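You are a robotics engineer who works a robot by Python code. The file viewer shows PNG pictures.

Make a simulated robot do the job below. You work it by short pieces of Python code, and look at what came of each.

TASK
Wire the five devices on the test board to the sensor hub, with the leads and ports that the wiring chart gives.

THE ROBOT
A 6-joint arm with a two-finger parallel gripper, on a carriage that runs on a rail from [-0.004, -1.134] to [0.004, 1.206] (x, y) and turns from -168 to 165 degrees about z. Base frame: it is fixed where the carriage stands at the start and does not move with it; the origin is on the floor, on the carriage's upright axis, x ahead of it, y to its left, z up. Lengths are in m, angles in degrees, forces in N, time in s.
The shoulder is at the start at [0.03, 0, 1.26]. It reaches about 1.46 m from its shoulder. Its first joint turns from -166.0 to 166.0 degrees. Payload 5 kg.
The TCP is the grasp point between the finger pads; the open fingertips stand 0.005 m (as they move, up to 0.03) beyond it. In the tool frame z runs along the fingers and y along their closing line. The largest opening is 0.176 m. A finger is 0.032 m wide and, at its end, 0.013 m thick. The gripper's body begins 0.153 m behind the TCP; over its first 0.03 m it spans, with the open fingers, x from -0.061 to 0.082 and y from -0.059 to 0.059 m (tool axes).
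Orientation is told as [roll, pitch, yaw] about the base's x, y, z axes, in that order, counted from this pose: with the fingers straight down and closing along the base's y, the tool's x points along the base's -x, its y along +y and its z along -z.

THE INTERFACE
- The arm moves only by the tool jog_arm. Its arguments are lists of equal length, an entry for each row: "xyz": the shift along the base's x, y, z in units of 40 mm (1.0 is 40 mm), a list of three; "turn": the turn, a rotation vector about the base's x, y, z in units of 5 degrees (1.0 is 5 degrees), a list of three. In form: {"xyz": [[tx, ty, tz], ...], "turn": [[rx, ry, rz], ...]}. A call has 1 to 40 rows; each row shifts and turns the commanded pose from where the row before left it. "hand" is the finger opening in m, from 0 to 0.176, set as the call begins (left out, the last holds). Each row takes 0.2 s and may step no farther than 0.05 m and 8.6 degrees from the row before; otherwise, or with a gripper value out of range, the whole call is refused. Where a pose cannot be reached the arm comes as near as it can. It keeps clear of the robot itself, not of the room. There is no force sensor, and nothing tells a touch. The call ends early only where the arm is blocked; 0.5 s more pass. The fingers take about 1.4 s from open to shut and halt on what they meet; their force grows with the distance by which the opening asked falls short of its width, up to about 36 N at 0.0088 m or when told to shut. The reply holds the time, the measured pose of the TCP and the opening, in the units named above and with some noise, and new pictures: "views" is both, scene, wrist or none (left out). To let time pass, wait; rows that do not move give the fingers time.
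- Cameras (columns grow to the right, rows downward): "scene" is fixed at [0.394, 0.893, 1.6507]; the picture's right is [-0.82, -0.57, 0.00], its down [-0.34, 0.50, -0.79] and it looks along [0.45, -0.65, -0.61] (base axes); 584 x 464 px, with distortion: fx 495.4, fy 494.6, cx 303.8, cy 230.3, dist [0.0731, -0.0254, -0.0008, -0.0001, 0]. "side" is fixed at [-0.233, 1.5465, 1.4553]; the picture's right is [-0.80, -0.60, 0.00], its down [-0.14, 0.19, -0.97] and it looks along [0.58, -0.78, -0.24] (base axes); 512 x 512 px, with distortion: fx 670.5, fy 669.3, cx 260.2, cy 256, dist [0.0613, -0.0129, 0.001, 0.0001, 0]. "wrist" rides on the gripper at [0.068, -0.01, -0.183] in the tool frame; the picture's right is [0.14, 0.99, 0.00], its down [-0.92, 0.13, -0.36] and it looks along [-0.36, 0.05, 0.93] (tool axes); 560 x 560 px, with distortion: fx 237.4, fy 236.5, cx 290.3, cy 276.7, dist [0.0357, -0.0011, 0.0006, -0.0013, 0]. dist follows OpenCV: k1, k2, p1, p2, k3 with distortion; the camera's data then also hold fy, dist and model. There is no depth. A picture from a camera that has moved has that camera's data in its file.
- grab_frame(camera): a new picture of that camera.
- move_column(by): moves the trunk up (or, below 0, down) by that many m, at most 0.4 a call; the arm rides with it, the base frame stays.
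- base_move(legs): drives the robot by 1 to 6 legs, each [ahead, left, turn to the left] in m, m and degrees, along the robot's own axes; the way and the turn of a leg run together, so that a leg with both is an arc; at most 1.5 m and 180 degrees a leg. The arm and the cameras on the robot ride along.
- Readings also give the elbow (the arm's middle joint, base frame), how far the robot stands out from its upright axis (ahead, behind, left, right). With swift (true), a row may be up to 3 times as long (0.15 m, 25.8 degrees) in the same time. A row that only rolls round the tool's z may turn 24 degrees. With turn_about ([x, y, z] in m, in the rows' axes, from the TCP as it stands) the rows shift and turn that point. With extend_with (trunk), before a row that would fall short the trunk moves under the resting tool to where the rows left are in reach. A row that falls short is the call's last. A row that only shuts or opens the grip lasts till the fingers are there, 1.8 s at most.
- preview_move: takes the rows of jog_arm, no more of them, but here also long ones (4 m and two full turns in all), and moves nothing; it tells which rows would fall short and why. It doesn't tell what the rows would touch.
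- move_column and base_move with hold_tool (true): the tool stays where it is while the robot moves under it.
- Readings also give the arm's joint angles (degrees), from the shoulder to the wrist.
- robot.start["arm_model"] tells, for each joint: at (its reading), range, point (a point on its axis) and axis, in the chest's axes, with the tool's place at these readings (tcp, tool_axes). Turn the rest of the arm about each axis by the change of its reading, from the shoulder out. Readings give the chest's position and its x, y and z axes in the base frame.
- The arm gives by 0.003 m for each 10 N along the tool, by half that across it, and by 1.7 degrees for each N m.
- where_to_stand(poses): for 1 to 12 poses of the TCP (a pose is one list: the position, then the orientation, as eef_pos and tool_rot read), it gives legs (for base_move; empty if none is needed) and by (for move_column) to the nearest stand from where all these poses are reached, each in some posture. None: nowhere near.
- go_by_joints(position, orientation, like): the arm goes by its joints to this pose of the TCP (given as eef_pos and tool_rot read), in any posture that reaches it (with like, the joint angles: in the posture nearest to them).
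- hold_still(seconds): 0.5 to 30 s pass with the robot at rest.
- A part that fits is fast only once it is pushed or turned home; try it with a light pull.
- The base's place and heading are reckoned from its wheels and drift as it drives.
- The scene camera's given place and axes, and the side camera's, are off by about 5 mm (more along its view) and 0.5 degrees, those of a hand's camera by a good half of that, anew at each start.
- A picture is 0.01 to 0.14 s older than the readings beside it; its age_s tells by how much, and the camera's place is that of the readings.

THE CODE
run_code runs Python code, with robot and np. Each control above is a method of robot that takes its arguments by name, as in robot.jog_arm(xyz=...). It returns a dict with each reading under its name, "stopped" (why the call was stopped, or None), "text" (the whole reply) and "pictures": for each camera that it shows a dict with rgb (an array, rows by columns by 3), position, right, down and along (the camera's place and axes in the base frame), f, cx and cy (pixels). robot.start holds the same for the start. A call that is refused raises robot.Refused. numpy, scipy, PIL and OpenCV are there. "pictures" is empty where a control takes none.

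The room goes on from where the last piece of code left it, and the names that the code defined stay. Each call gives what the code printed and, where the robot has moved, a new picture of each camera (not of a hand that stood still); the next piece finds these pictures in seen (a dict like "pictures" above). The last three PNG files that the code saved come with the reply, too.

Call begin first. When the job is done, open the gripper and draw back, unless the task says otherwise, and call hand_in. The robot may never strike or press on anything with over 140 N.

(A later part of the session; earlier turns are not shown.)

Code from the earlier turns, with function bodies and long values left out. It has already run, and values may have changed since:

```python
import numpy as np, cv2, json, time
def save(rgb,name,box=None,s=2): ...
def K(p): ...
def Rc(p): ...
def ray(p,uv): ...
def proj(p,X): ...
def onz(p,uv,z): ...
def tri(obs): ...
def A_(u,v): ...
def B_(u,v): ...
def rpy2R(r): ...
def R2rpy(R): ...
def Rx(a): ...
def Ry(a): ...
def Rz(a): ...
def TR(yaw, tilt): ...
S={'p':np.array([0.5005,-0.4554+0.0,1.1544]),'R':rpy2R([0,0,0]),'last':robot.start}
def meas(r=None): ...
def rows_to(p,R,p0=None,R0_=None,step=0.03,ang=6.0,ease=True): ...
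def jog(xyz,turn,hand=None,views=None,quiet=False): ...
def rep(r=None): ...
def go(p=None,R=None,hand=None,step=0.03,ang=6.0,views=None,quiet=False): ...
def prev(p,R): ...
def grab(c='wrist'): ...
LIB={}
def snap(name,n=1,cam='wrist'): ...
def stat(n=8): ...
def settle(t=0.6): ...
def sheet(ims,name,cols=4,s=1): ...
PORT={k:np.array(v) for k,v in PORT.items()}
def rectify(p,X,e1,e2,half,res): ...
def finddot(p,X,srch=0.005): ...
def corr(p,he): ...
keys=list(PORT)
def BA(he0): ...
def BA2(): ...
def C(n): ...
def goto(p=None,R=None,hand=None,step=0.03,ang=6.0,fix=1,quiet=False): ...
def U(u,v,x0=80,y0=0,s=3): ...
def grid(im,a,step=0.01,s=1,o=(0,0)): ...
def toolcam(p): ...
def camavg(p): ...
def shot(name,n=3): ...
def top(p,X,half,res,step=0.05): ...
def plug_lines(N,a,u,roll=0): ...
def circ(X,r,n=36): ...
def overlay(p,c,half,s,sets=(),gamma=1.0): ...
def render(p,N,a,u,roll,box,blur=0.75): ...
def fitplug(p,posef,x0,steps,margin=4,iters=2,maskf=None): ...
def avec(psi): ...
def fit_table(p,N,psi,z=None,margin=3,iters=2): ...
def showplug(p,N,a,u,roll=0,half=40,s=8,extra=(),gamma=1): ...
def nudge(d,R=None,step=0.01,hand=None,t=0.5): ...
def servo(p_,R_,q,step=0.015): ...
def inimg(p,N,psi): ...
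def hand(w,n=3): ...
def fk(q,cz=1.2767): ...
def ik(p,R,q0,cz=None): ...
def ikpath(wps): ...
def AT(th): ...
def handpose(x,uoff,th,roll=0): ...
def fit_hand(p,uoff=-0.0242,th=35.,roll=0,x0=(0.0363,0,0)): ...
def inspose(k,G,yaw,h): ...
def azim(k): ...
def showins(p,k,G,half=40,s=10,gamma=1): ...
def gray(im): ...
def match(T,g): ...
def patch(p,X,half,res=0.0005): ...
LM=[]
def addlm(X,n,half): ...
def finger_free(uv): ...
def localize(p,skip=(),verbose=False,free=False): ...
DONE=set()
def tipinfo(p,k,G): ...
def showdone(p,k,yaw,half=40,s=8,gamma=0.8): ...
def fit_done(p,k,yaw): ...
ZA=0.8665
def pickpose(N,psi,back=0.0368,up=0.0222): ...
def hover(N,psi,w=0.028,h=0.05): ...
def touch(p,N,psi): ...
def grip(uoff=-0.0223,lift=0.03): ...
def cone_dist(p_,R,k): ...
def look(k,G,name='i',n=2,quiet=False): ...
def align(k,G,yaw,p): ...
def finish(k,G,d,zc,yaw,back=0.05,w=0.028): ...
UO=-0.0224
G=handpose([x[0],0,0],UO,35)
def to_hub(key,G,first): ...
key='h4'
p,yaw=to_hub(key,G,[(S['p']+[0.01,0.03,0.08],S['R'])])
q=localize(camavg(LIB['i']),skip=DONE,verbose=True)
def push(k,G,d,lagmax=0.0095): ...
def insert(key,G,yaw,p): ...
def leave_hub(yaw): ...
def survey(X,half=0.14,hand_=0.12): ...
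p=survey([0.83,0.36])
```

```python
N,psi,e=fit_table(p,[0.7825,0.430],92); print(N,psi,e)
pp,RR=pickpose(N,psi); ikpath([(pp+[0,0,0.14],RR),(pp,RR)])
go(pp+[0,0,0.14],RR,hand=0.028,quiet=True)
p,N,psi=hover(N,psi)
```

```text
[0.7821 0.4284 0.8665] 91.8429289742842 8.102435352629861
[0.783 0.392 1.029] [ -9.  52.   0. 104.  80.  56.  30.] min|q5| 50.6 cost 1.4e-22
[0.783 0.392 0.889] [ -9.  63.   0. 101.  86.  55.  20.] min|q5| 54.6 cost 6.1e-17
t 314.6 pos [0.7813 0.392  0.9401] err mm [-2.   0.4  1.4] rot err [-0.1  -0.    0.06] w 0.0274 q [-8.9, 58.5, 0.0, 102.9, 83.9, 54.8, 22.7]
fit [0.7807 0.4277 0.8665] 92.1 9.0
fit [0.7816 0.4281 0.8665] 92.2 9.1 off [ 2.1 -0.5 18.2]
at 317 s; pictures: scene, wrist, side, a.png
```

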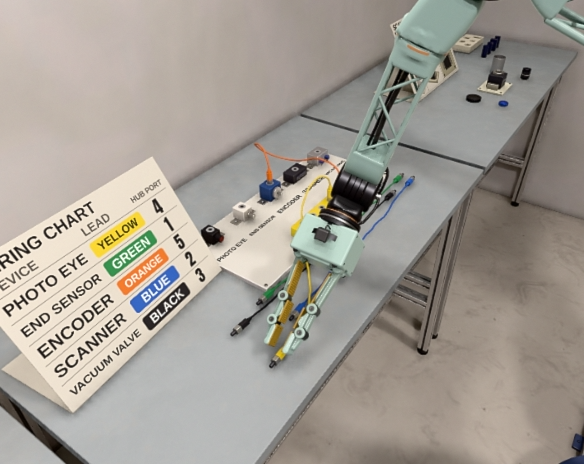

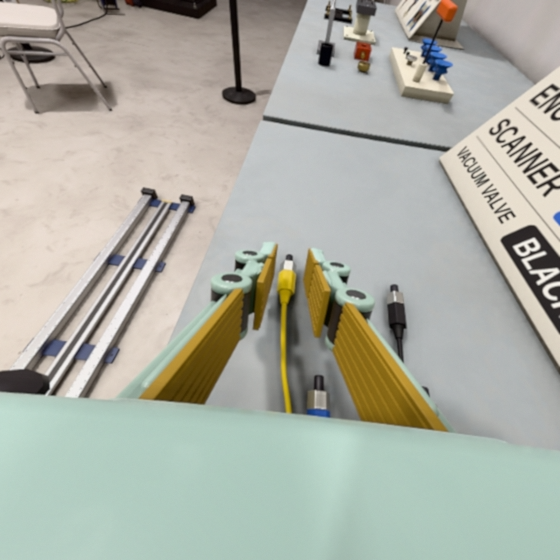

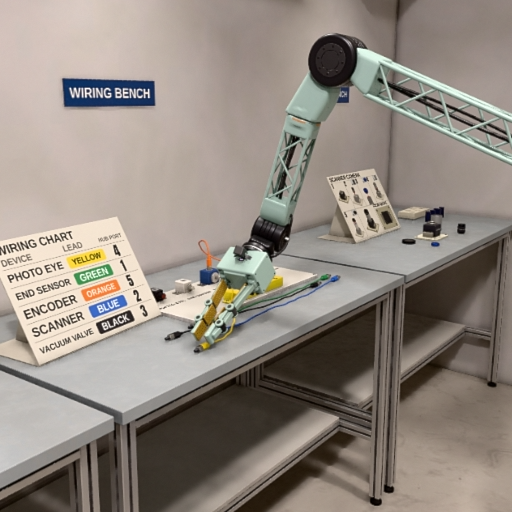

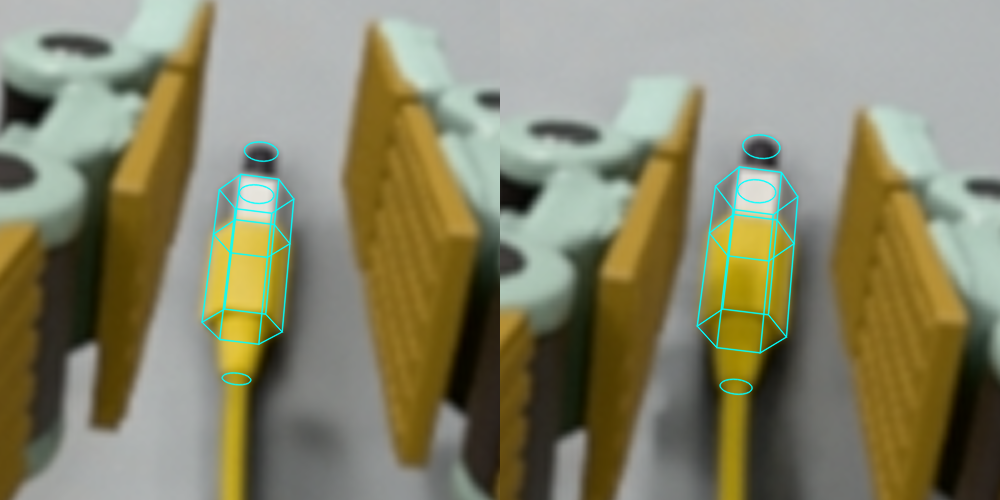

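```python
p,N,psi,dv=touch(p,N,psi); print(dv); UO=-0.0217-np.clip(dv,0,1)*0.8e-3; G=grip(UO)
# the chart's top corner, from the scene ray and a wrist view
print(onz(camavg(LIB['v']),(234,327),0.86))
```

```text
cmd 2.5 est [-1.2  0.2  2. ] [290.57 268.45]
  cmd 1.3 est [-2.   1.2  0.7] [290.69 267.88]
  cmd 0.1 est [-1.9  1.2  0.6] [290.69 267.79]
  cmd -1.1 est [-2.2  0.5  1.4] [290.65 267.76]
  back 2.6 est [-1.6  0.7  0.6] [290.6  267.84]
0.07819349535020592
w 0.0204 0.0172
w 0.0172 [ 0.0348 -0.0002  0.5105] 7.3 [ 0.0349 -0.0001  0.728 ] 9.0
[1.0468 0.2836 0.86  ]
at 328 s; pictures: scene, wrist, side, b.png
```

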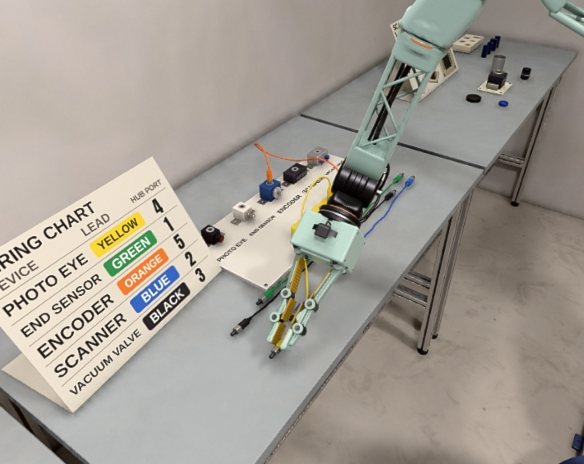

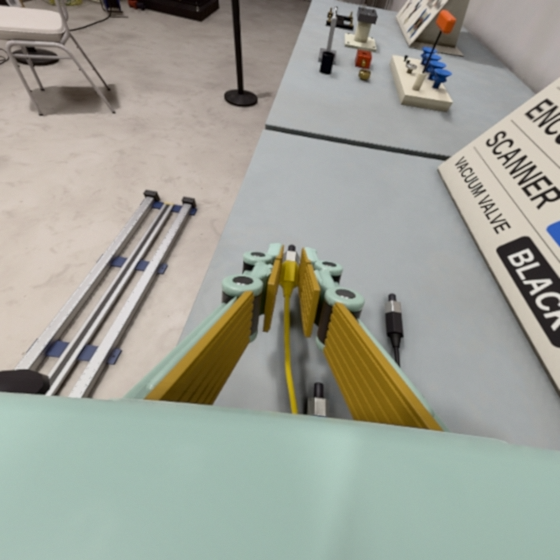

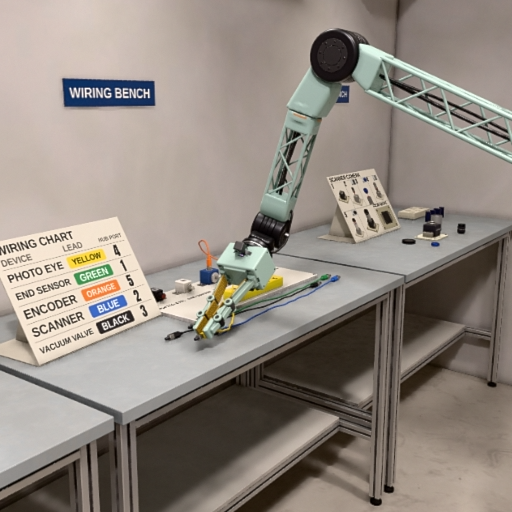

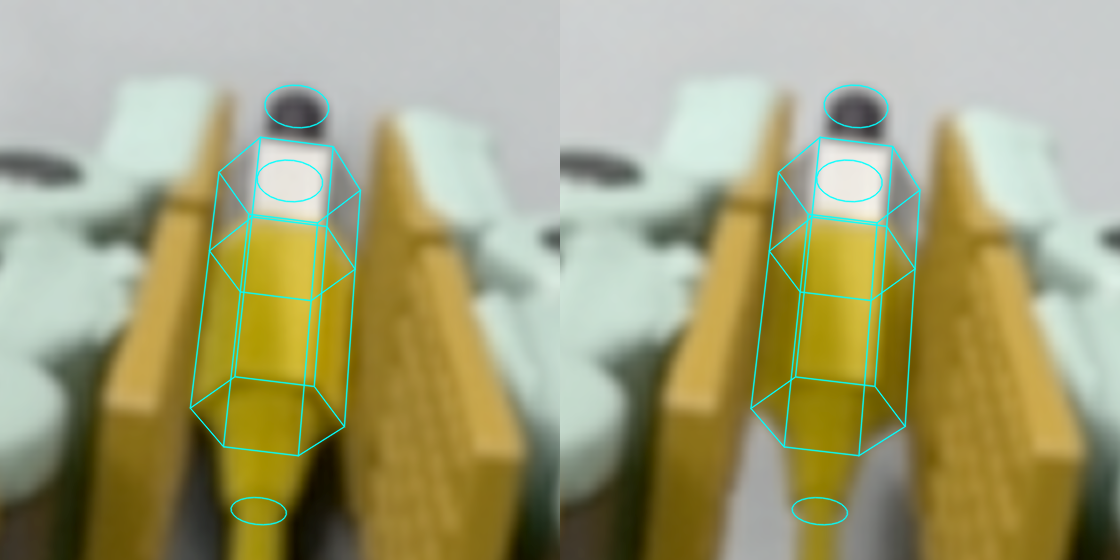

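```python
key='photo'; yaw=33; pI,RI=inspose(key,G,yaw,0.03)
W=[([0.80,0.30,1.03],TR(-85,50)),([0.90,0.18,1.13],TR(-20,0)),([0.99,0.15,1.11],TR(33,-22)),([1.06,0.18,1.04],RI),(pI+[0,0,0.015],RI)]
ikpath(W+[(pI,RI)]); print([round(cone_dist(*w,'h4'),3) for w in W+[(pI,RI)]])
for w in W[:4]: go(*w,step=0.02,ang=5,quiet=True)
settle(1); rep()
```

```text
[0.8  0.3  1.03] [ -3.  51.   0. 101.  67.  56.  35.] min|q5| 54.8 cost 3.4e-16
[0.9  0.18 1.13] [-12.  44.   0.  82.   0.  54.  32.] min|q5| 54.2 cost 1.9e-24
[0.99 0.15 1.11] [ -5.  44.   0.  89.  21.  30. -44.] min|q5| 29.6 cost 3.6e-22
[1.06 0.18 1.04] [ -5.  51.   0.  88.  60.  18. -83.] min|q5| 18.0 cost 1.8e-24
[1.114 0.211 0.997] [ -7.  57.   0.  79.  52.  19. -72.] min|q5| 18.1 cost 1.9e-17
[1.114 0.211 0.982] [ -7.  58.   0.  79.  54.  18. -75.] min|q5| 18.4 cost 1.8e-23
[np.float64(0.386), np.float64(0.294), np.float64(0.283), np.float64(0.296), np.float64(0.335), np.float64(0.333)]
t 341.6 pos [1.0588 0.1818 1.0369] err mm [-1.2  1.8 -3.1] rot err [ 0.25 -0.08 -0.28] w 0.0172 q [-5.0, 50.7, 0.0, 88.7, 61.9, 17.9, -83.8]
at 342 s; pictures: scene, wrist, side
```

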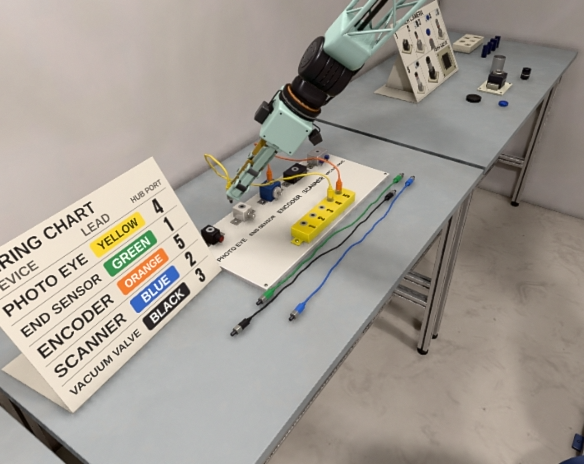

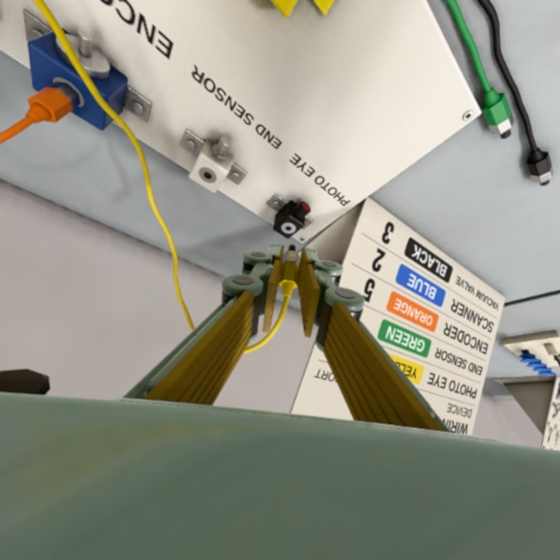

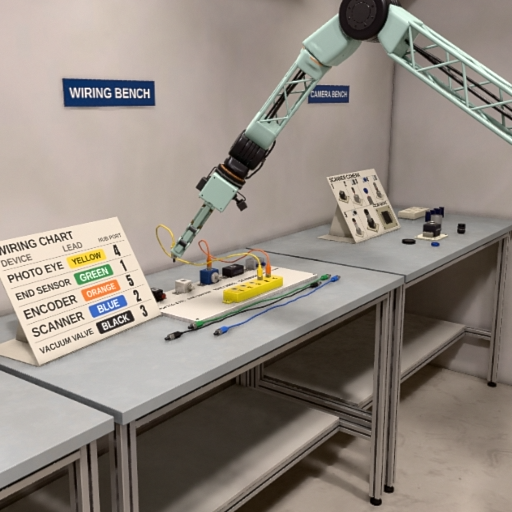

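```python
go(*W[4],step=0.015,quiet=True); go(pI,RI,step=0.015,quiet=True); settle(0.8)
p,d=look(key,G,n=3); print(fit_hand(p,UO,x0=(0.035,0,0))[1:]); localize(camavg(LIB['i']),skip=DONE,verbose=True); save(showins(p,key,G,45,7,0.8),'a.png',s=1)
```

```text
tip mm [-0.6  0.5 27.5] lean [0.4 0.2] w 0.0172 (array([ 0.0353,  0.    , -0.4515]), np.float64(7.722613747122409))
loc 7 rms px 0.11 [ 0.8 -0.1  0.1] [-0.07  0.03 -0.01]
at 345 s; pictures: scene, wrist, side, a.png
```

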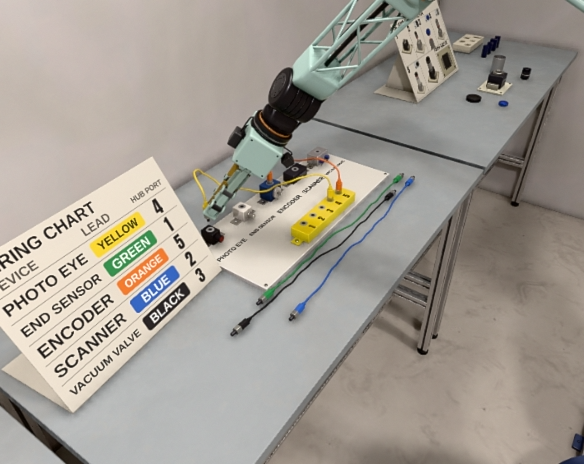

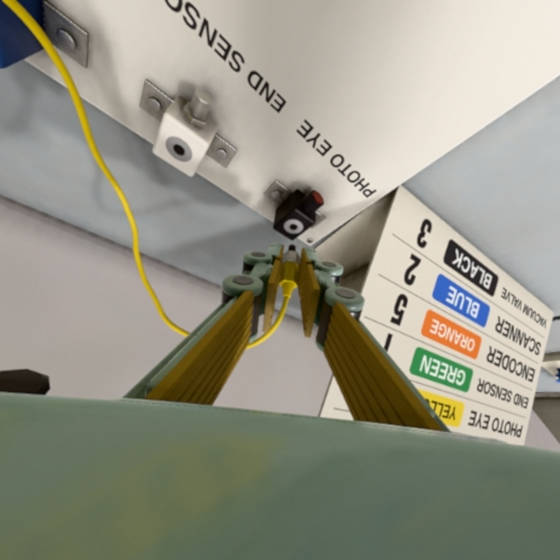

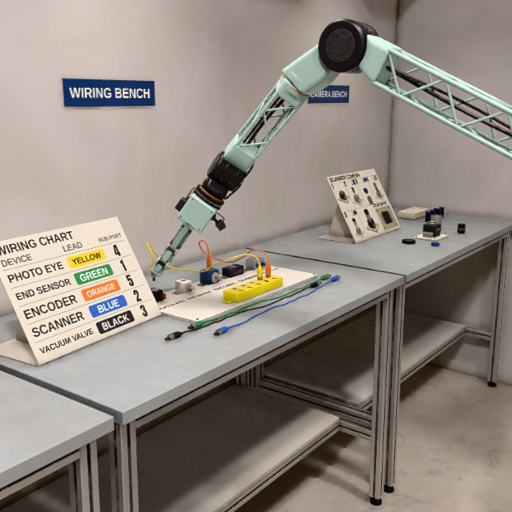

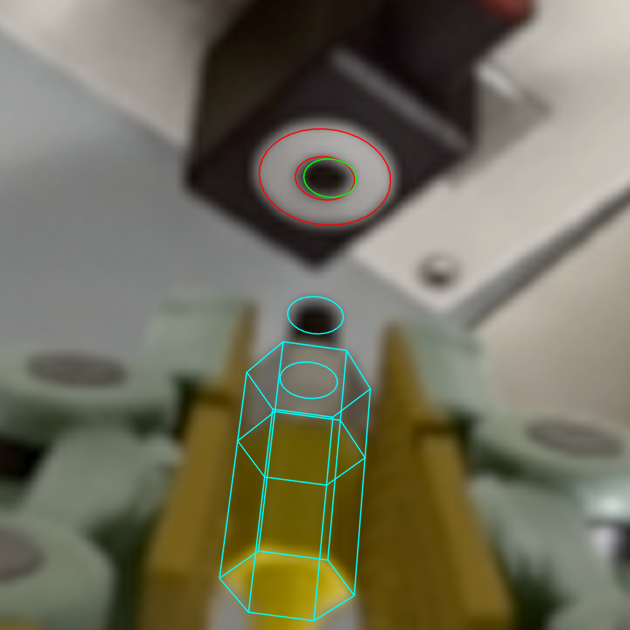

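```python
p,d,zc,ok=insert(key,G,yaw,p)
```

```text
tip mm [-0.8  0.4 10.6] lean [-0.1 -0.2] w 0.0172 
  tip mm [-0.3 -0.6  5.8] lean [-0.1 -0.1] w 0.0172 
  tip mm [0.5 0.  2.7] lean [-0.1 -0.2] w 0.0172 
  tip mm [-0.1 -0.4  0.1] lean [-0.1 -0.2] w 0.0172 cmd 0.7
  tip mm [-0.1 -0.4 -0.8] lean [-0.  -0.1] w 0.0172 cmd -1.3
  tip mm [-0.1 -0.3 -2.2] lean [ 0.  -0.3] w 0.0172 cmd -3.3
  tip mm [-0.2 -0.3 -4. ] lean [ 0.1 -0.2] w 0.0172 cmd -5.3
  tip mm [ 0.1 -0.3 -5.4] lean [ 0.  -0.2] w 0.0172 cmd -7.3
  tip mm [ 0.4 -0.1 -6.2] lean [-0.  -0.1] w 0.0172 cmd -9.3
  tip mm [ 0.6  0.2 -6.4] lean [0.4 0. ] w 0.0172 cmd -11.3
  tip mm [ 0.7  0.4 -6.6] lean [0.5 0.1] w 0.0172 cmd -12.8
  tip mm [ 1.   0.5 -8.5] lean [ 0.2 -0. ] w 0.0172 cmd -14.3
  tip mm [ 0.7  0.4 -9.7] lean [ 0.5 -0.1] w 0.0172 cmd -15.8
  tip mm [  0.6   0.2 -10.5] lean [0.6 0.2] w 0.0172 cmd -17.3
  tip mm [  0.6   0.2 -11. ] lean [0.3 0.2] w 0.0172 cmd -18.8
  tip mm [  0.7   0.2 -11.1] lean [0.4 0.2] w 0.0172 cmd -20.3
True (array([ 0.0349,  0.0009, -1.7966]), np.float64(8.286652054228357))
  tip mm [ -0.2  -0.2 -10.6] lean [0.2 0. ] w 0.0172 pull
  tip mm [ -0.1  -0.1 -10.9] lean [0.1 0.1] w 0.0172 press
loc 7 rms px 0.04 [ 1.2 -0.2 -0.4] [-0.04 -0.01 -0.02]
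seat (array([ 0.0012,  0.    , -3.7501]), np.float64(10.755641649819285))
at 370 s; pictures: scene, wrist, side, b.png, a.png
```

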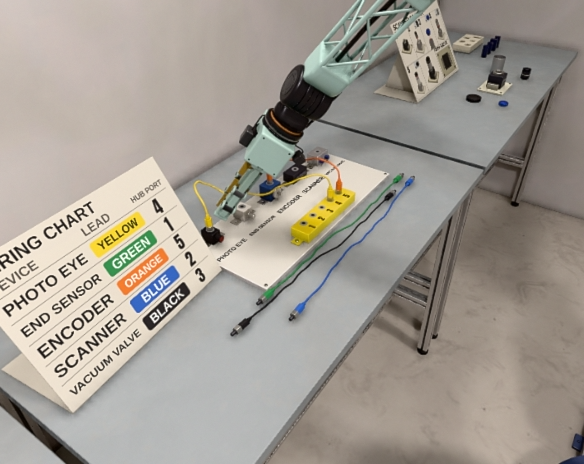

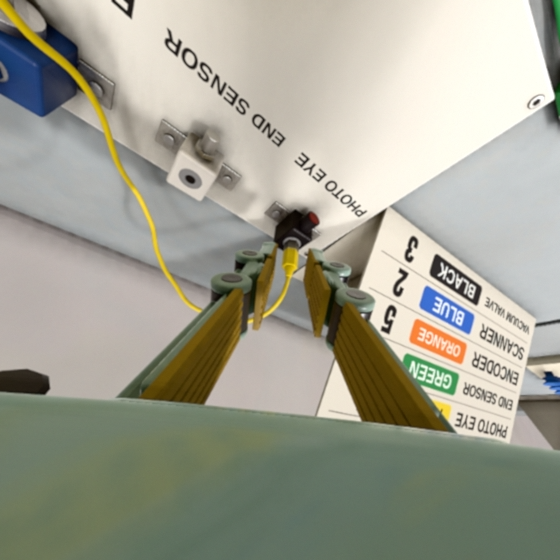

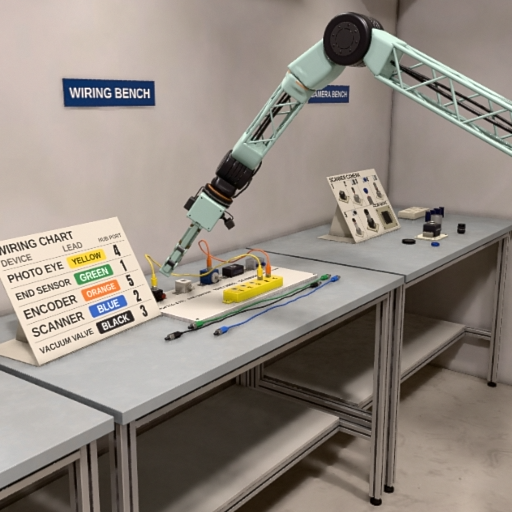

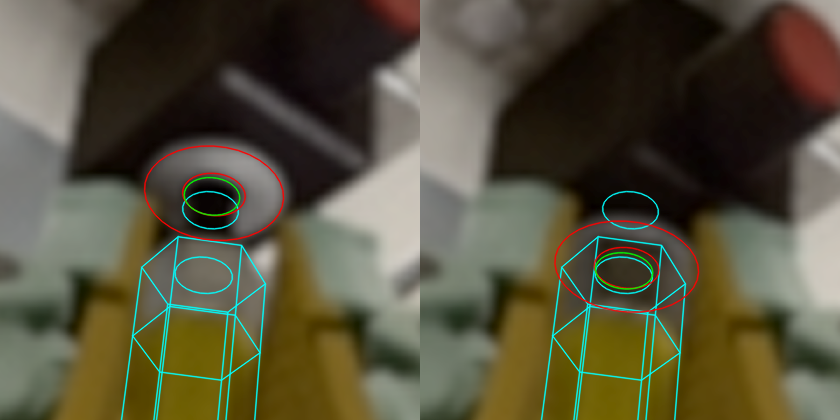

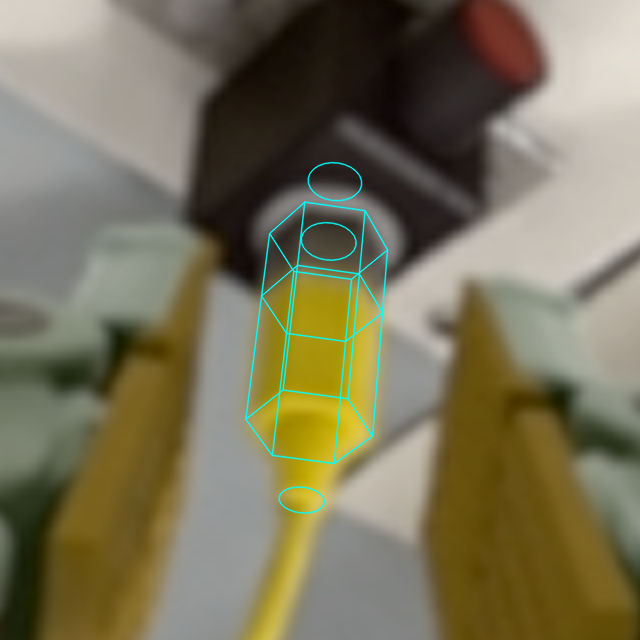

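```python
go(S['p']+[-0.03,-0.02,0.10],step=0.02,quiet=True)
go([1.0,0.0,1.14],TR(10,0),hand=0.12,quiet=True); settle(); p=localize(shot('v',2),skip=DONE,verbose=True); save(p['rgb'],'b.png',(30,30,530,400),1.6)
S['p'],S['R']=p['tp'].copy(),p['tR'].copy()
N=np.array([0.8455,-0.3365,ZA]); psi=-87
pp,RR=pickpose(N,psi); ikpath([([0.88,-0.22,1.12],TR(20,0)),(pp+[0,0,0.14],RR),(pp,RR)])
go([0.88,-0.22,1.12],TR(20,0),hand=0.0245,quiet=True)
go(pp+[0,0,0.14],RR,quiet=True)
p,N,psi=hover(N,psi,w=0.0245)
```

```text
loc 13 rms px 0.14 [-0.1  1.  -0.7] [-0.02  0.   -0.04]
[ 0.88 -0.22  1.12] [ 15.  43.   0.  84.   0.  52. -35.] min|q5| 52.4 cost 5.3e-15
[ 0.844 -0.3    1.029] [  2.  53.   0. 100. -76.  57. -33.] min|q5| 53.6 cost 7.1e-23
[ 0.844 -0.3    0.889] [  2.  64.   0.  97. -81.  56. -23.] min|q5| 55.6 cost 5.8e-17
t 384.0 pos [ 0.8395 -0.2999  0.9373] err mm [-4.1 -0.1 -1.4] rot err [ 0.2  -0.05 -0.42] w 0.0245 q [2.0, 59.7, 0.0, 98.9, -79.8, 56.0, -25.9]
fit [ 0.8445 -0.3358  0.8665] -87.5 8.3
fit [ 0.844  -0.3358  0.8665] -87.8 5.9 off [ 1.4  0.2 19.1]
at 385 s; pictures: scene, wrist, side, b.png, a.png
```

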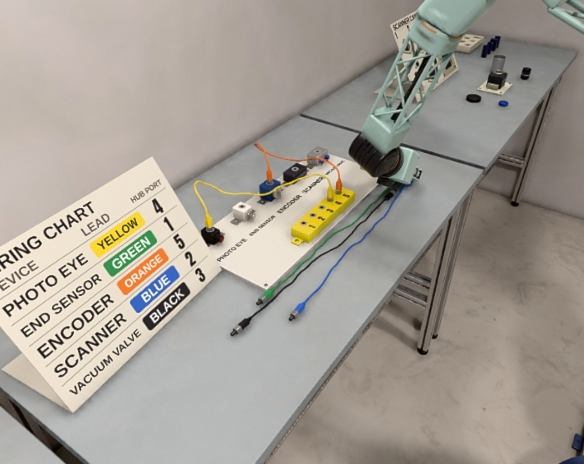

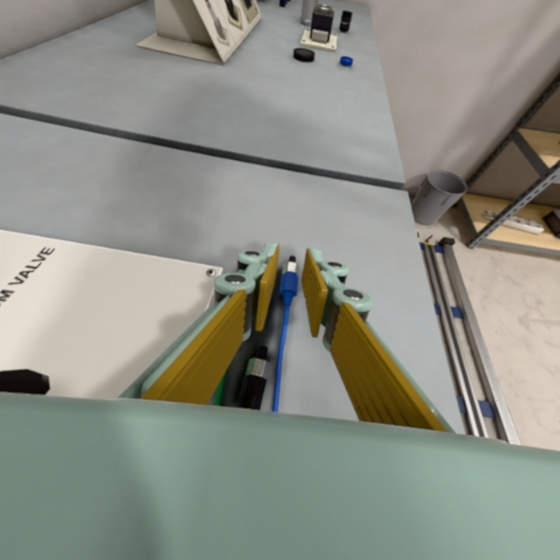

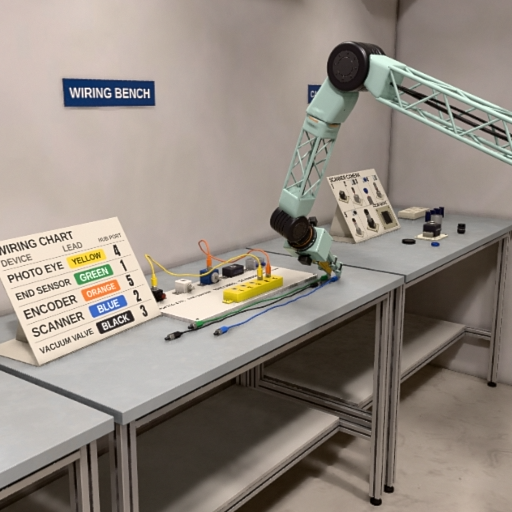

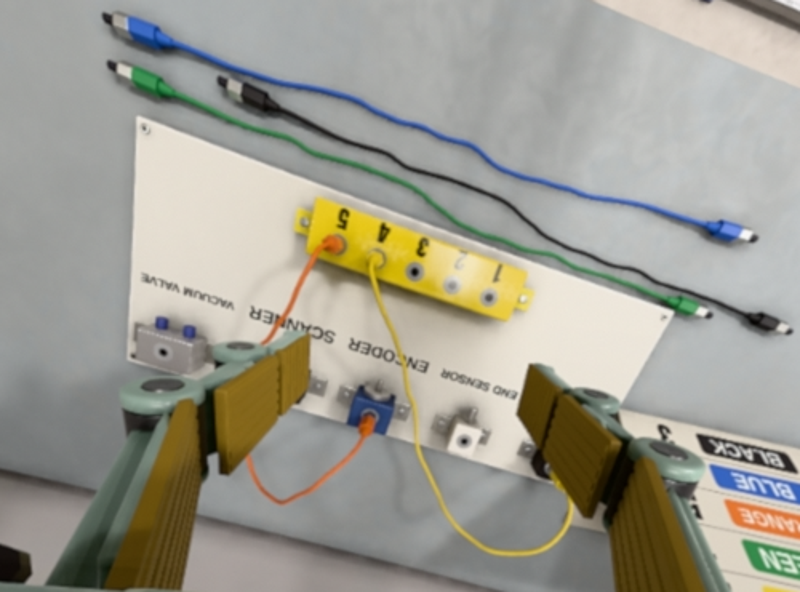

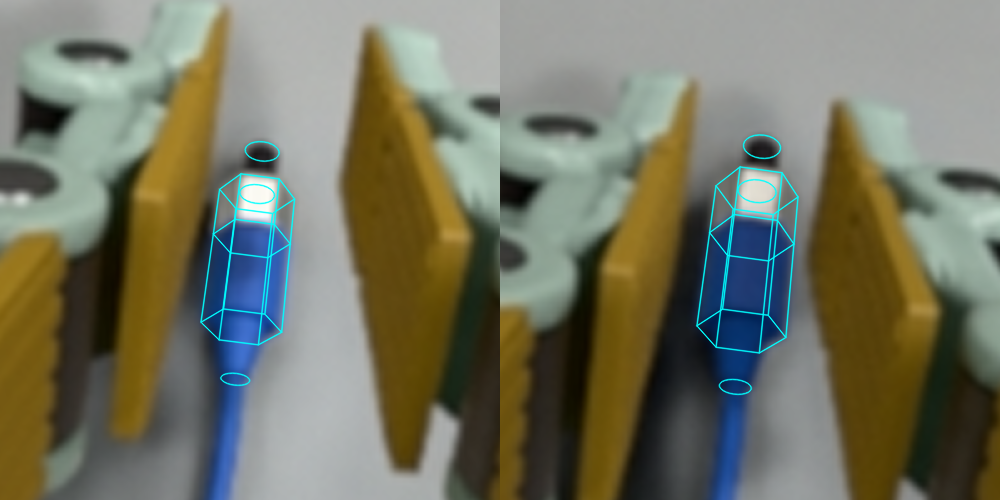

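```python
nudge([-0.0022,0,-0.003]); p=shot('p1',2); N,psi,e=fit_table(p,N,psi); print(N,psi,(p['tp']-pickpose(N,psi)[0])*1e3)
p,N,psi,dv=touch(p,N,psi); print(dv); UO=-0.0217-np.clip(dv,0,1)*0.8e-3; G=grip(UO)
```

```text
[ 0.844  -0.335   0.8665] -87.72934748073054 [-0.4296 -0.4742 15.7358]
  cmd 2.5 est [-1.  -0.4  1.3] [289.68 268.48]
  cmd 1.3 est [ 0.1 -0.8  1.4] [289.88 267.74]
  cmd 0.1 est [ 0.1 -0.8  1.3] [289.88 267.67]
  back 2.5 est [-0.5 -0.2  1. ] [289.75 268.38]
0.7050436500631463
w 0.0211 0.0171
w 0.0171 [ 0.0347  0.0002 -0.3004] 6.7 [ 0.0347 -0.0001 -0.891 ] 8.0
at 397 s; pictures: scene, wrist, side, b.png
```

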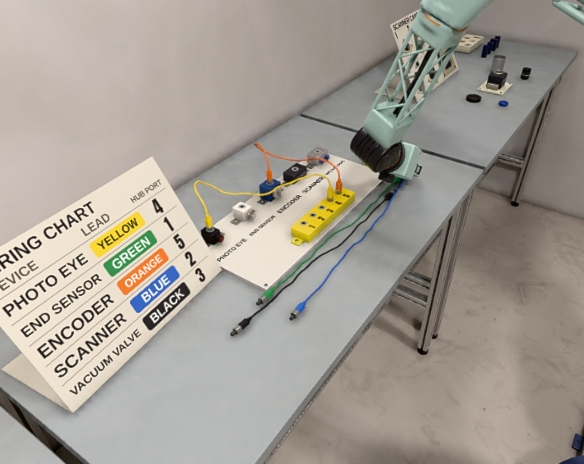

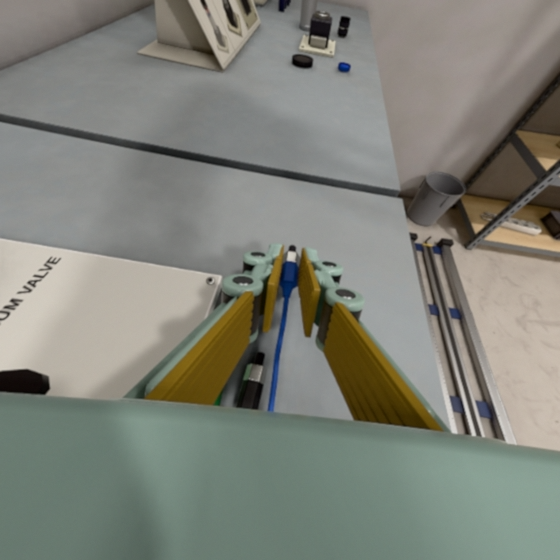

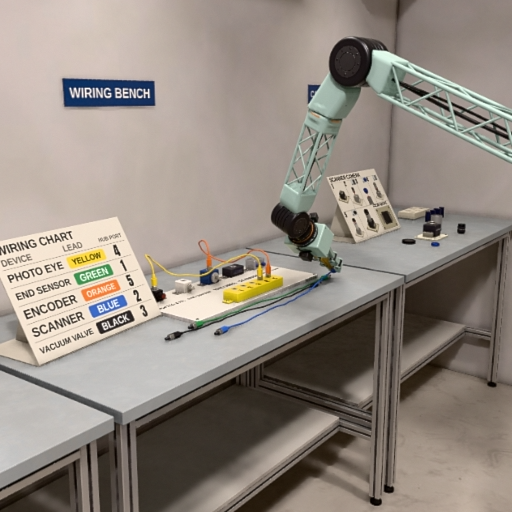

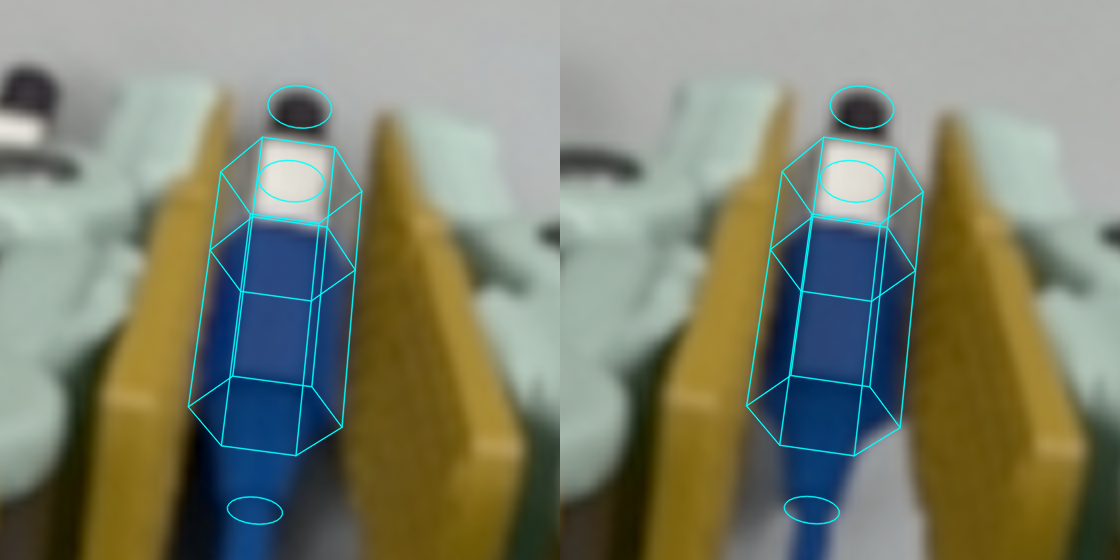

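```python
key='h2'; p,yaw=to_hub(key,G,[([0.83,-0.22,1.09],S['R']),([0.84,-0.02,1.12],TR(10,10))])
```

```text
t 412.0 pos [0.9379 0.0262 0.9762] err mm [-0.5  1.3 -1.5] rot err [ 0.08  0.1  -0.06] w 0.0171 q [-1.7, 47.0, 0.0, 112.0, 0.4, -13.9, -0.2]
  tip mm [-0.6  2.4 27.6] lean [-0.  0.] w 0.0171 (array([ 0.0352, -0.0002, -1.0453]), np.float64(8.952780267795433))
at 412 s; pictures: scene, wrist, side, a.png
```

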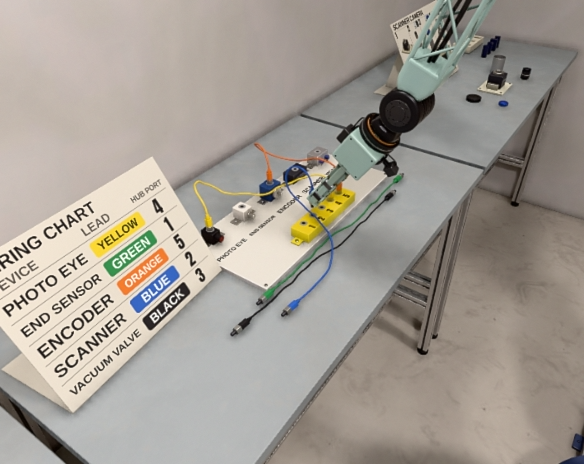

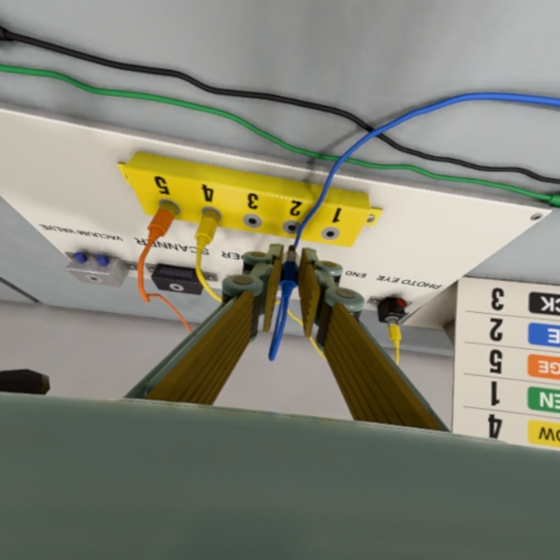

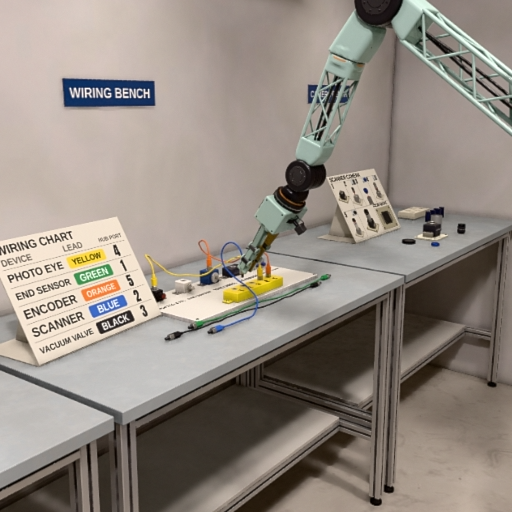

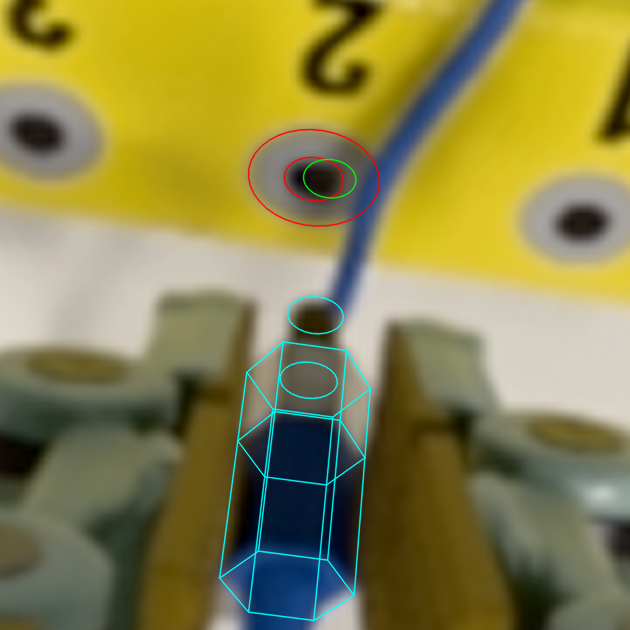

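```python
S['p'],S['R']=p['tp'].copy(),p['tR'].copy()
yaw=35; pI,RI=inspose(key,G,yaw,0.03); ikpath([(pI,RI)])
go(pI+[0,0.03,0.01],RI,step=0.01,ang=4,quiet=True); go(pI,RI,step=0.008,quiet=True); settle(1); rep(); p,d=look(key,G,n=2); save(showins(p,key,G,70,5,0.8),'a.png',s=1)
q=snap('s',2,'scene'); save(q['rgb'],'b.png',(240,140,400,330),4)
```

```text
[0.942 0.013 0.978] [  7.  49.   0. 106. -86. -23.  49.] min|q5| 13.8 cost 2.9e-24
t 417.4 pos [0.9414 0.0099 0.9779] err mm [-0.9 -2.9  0.2] rot err [ 0.07  0.05 -0.04] w 0.0171 q [7.5, 48.7, 0.0, 105.8, -85.8, -22.9, 48.6]
  tip mm [-0.9 -2.3 29.6] lean [-0.1 -0.1] w 0.0171
at 417 s; pictures: scene, wrist, side, a.png, b.png
```

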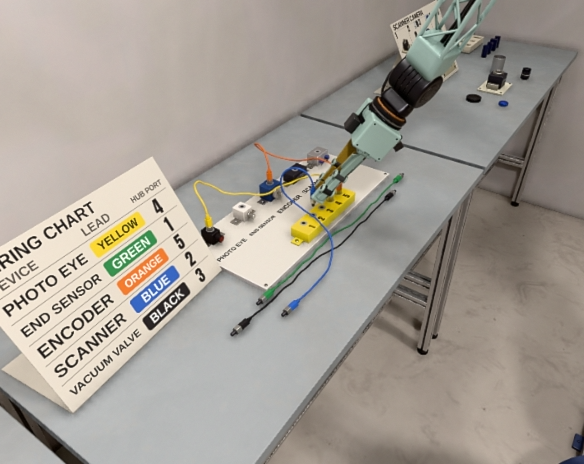

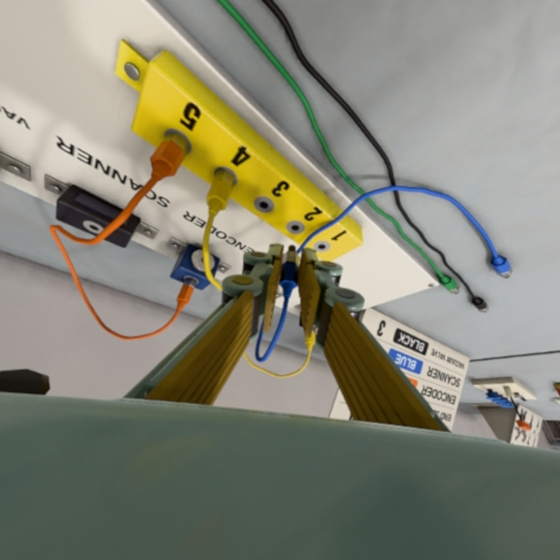

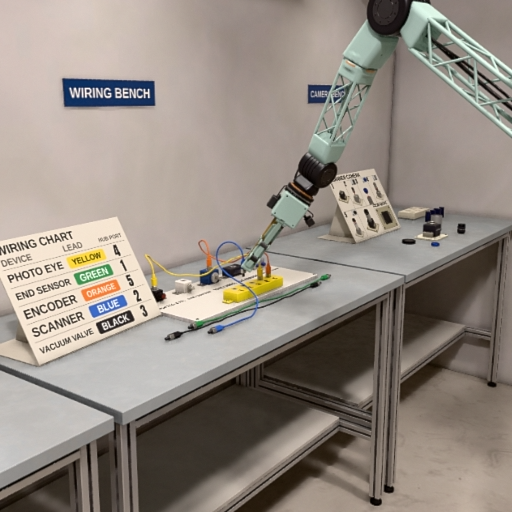

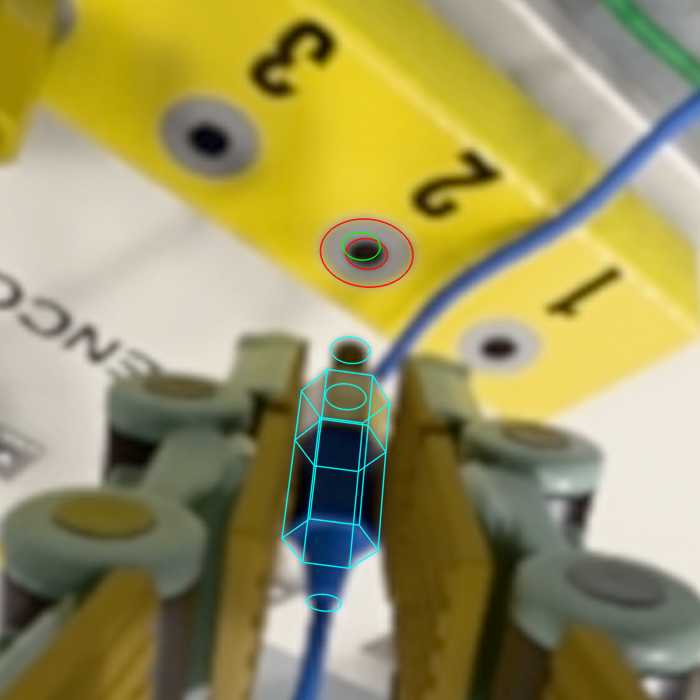

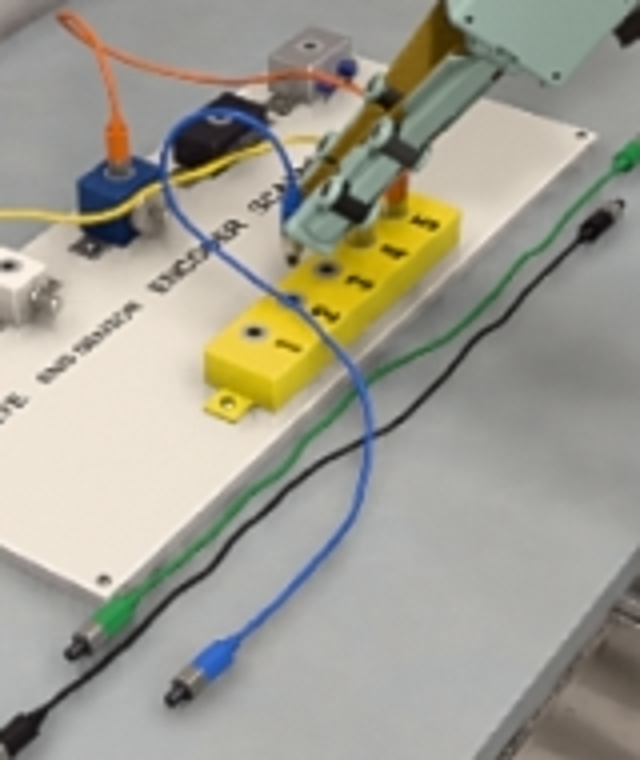

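```python
p,d=align(key,G,yaw,p); save(showins(p,key,G,50,7,0.8),'a.png',s=1)
q=snap('s',3,'scene'); save(q['rgb'],'b.png',(270,170,360,260),7)
```

```text
tip mm [ 0.2  0.1 10.2] lean [-0.  -0.1] w 0.0171 
  tip mm [0.2 0.  5.2] lean [-0. -0.] w 0.0171 
  tip mm [ 0.1 -0.   2.7] lean [-0. -0.] w 0.0171
at 421 s; pictures: scene, wrist, side, a.png, b.png
```

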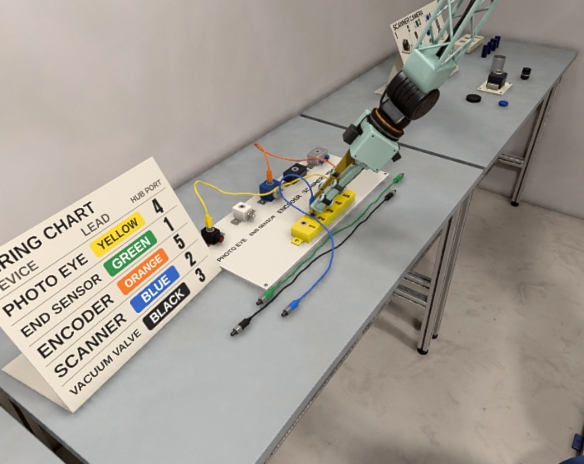

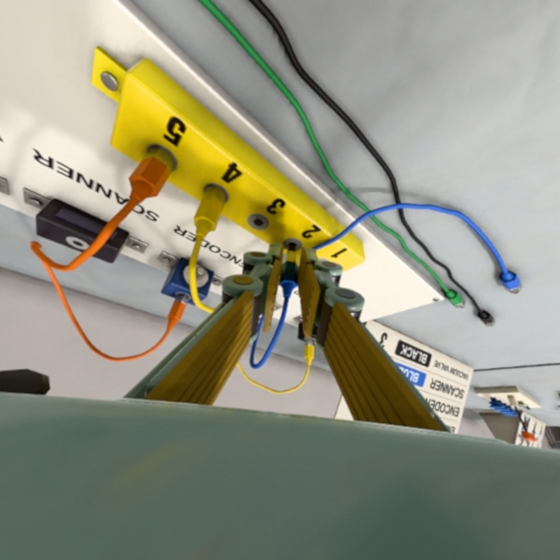

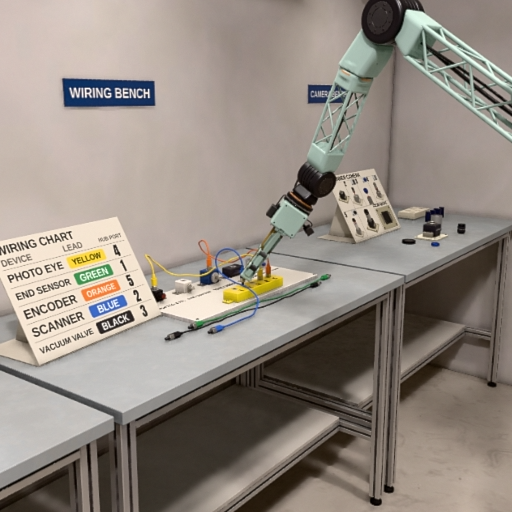

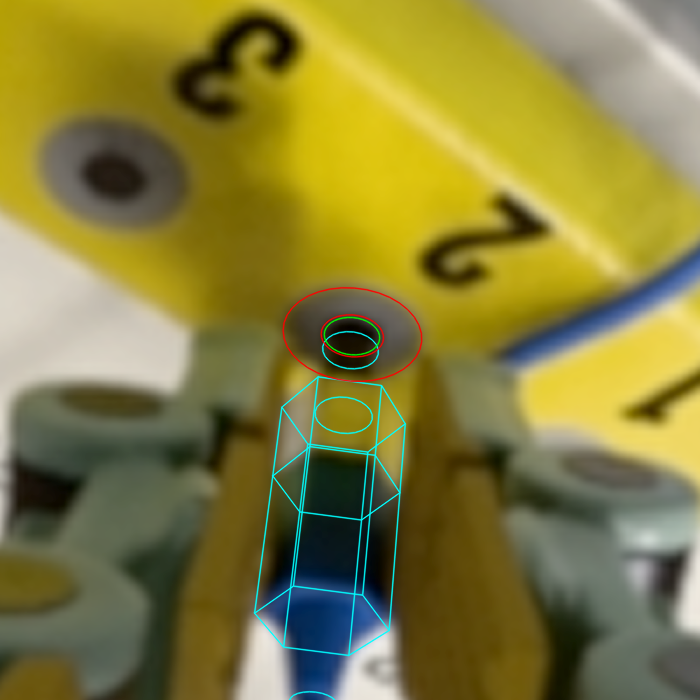

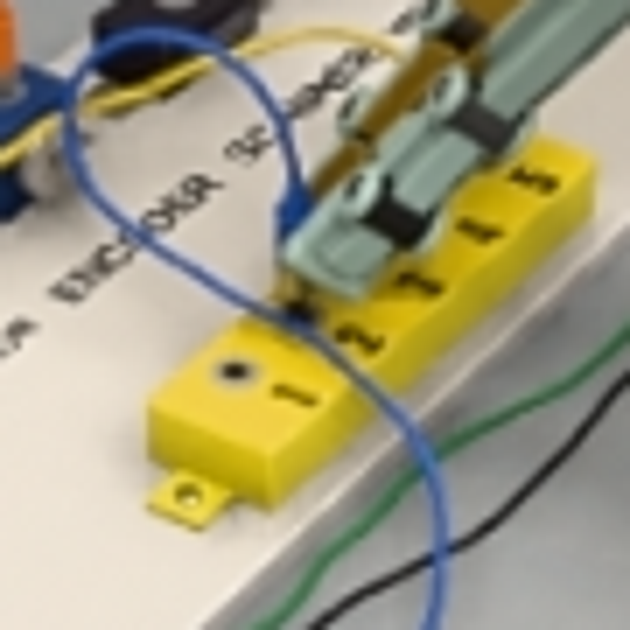

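```python
p,d,zc,ok=push(key,G,d); print(ok,fit_hand(p,UO,x0=(0.035,0,0))[1:]); save(showins(p,key,G,30,7,0.8),'b.png',s=1)
if ok: p=finish(key,G,d,zc,yaw)
```

```text
tip mm [1.1 0.6 1.5] lean [0.1 0. ] w 0.0171 cmd 0.7
  tip mm [1.  0.3 1.5] lean [0.4 0.2] w 0.0171 cmd -1.3
  tip mm [0.9 0.  1.4] lean [0.4 0.4] w 0.0171 cmd -3.3
BLOCKED at the mouth
False (array([ 0.0354,  0.    , -0.5537]), np.float64(11.512439751748637))
at 424 s; pictures: scene, wrist, side, b.png
```

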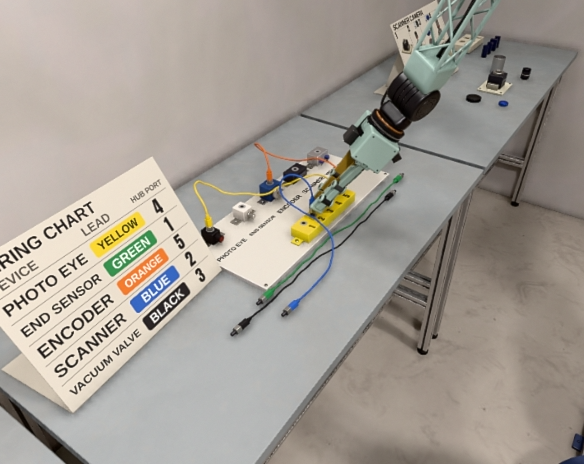

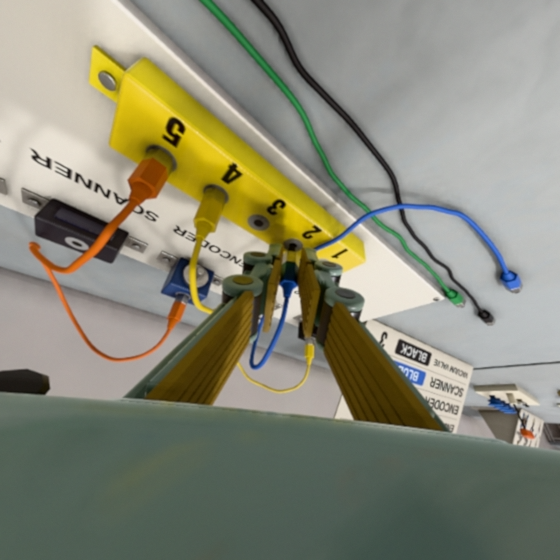

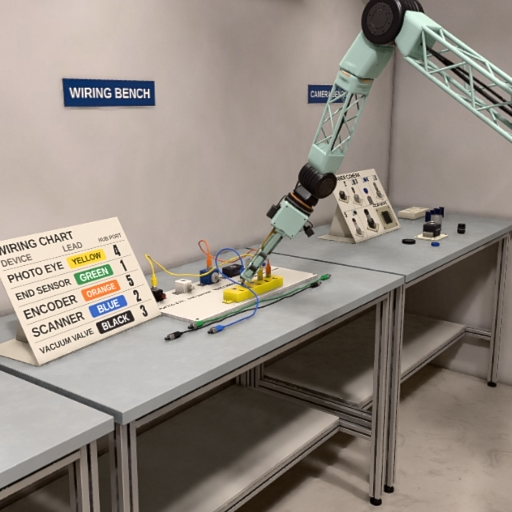

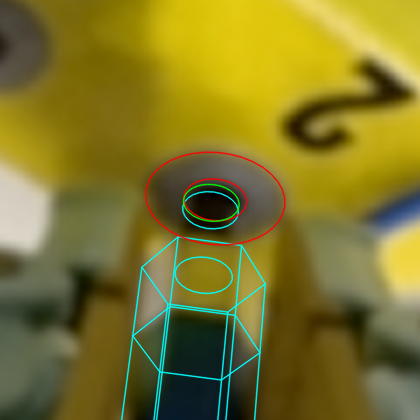

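```python
nudge([0,0,0.009]); UO-=0.0011; G=handpose([0.0361,0,0],UO,35)
p,d=look(key,G); print()
def fine(k,G,d):
    for h in(0.003,0.002,0.0015,0.0015):
        nudge([-0.7*d[0],-0.7*d[1],h-d[2]]); p,d=look(k,G); print()
        if h<0.0025 and np.hypot(*d[:2])<0.0006: break
    return p,d
p,d=fine(key,G,d)
p,d,zc,ok=push(key,G,d); print(ok,fit_hand(p,UO,x0=(0.036,0,0))[1:]); save(showins(p,key,G,30,7,0.8),'b.png',s=1)
if ok: p=finish(key,G,d,zc,yaw)
```

```text
tip mm [0.3 0.9 4.9] lean [-0. -0.] w 0.0171 
  tip mm [-0.1 -0.5  2.9] lean [-0.1 -0.1] w 0.0171 
  tip mm [ 0.  -0.4  1.8] lean [-0. -0.] w 0.0171 
  tip mm [-0.7  0.4 -0.4] lean [-0.  -0.1] w 0.0171 cmd -0.2
  tip mm [-0.7 -0.  -1.8] lean [-0.1  0.1] w 0.0171 cmd -2.2
  tip mm [-0.7  0.  -3. ] lean [-0.1 -0. ] w 0.0171 cmd -4.2
  tip mm [-0.4  0.1 -5.6] lean [-0.   0.1] w 0.0171 cmd -6.2
  tip mm [-0.2  0.2 -6.3] lean [-0.1  0.3] w 0.0171 cmd -8.2
  tip mm [ 0.4  0.1 -8. ] lean [0.6 0.2] w 0.0171 cmd -10.2
  tip mm [  0.1   0.  -10.2] lean [0.6 0.2] w 0.0171 cmd -12.2
  tip mm [ -0.4  -0.  -11.3] lean [-0.1  0.2] w 0.0171 cmd -13.7
  tip mm [ -0.1  -0.  -12.1] lean [-0.   0.4] w 0.0171 cmd -15.2
  tip mm [  0.3   0.1 -12.7] lean [0.5 0.3] w 0.0171 cmd -16.7
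  tip mm [  0.2   0.  -13. ] lean [0.5 0.4] w 0.0171 cmd -18.2
True (array([ 0.035 , -0.0002, -0.1237]), np.float64(9.78209517710958))
  tip mm [  0.1  -0.2 -12.9] lean [-0.2 -0.1] w 0.0171 pull
  tip mm [  0.4   0.1 -13.1] lean [-0.2  0.5] w 0.0171 press
loc 12 rms px 0.27 [0.1 0.7 0.9] [ 0.   -0.15 -0.05]
seat (array([  0.0019,   0.0009, -16.8976]), np.float64(15.665992638767161))
at 447 s; pictures: scene, wrist, side, b.png, a.png
```

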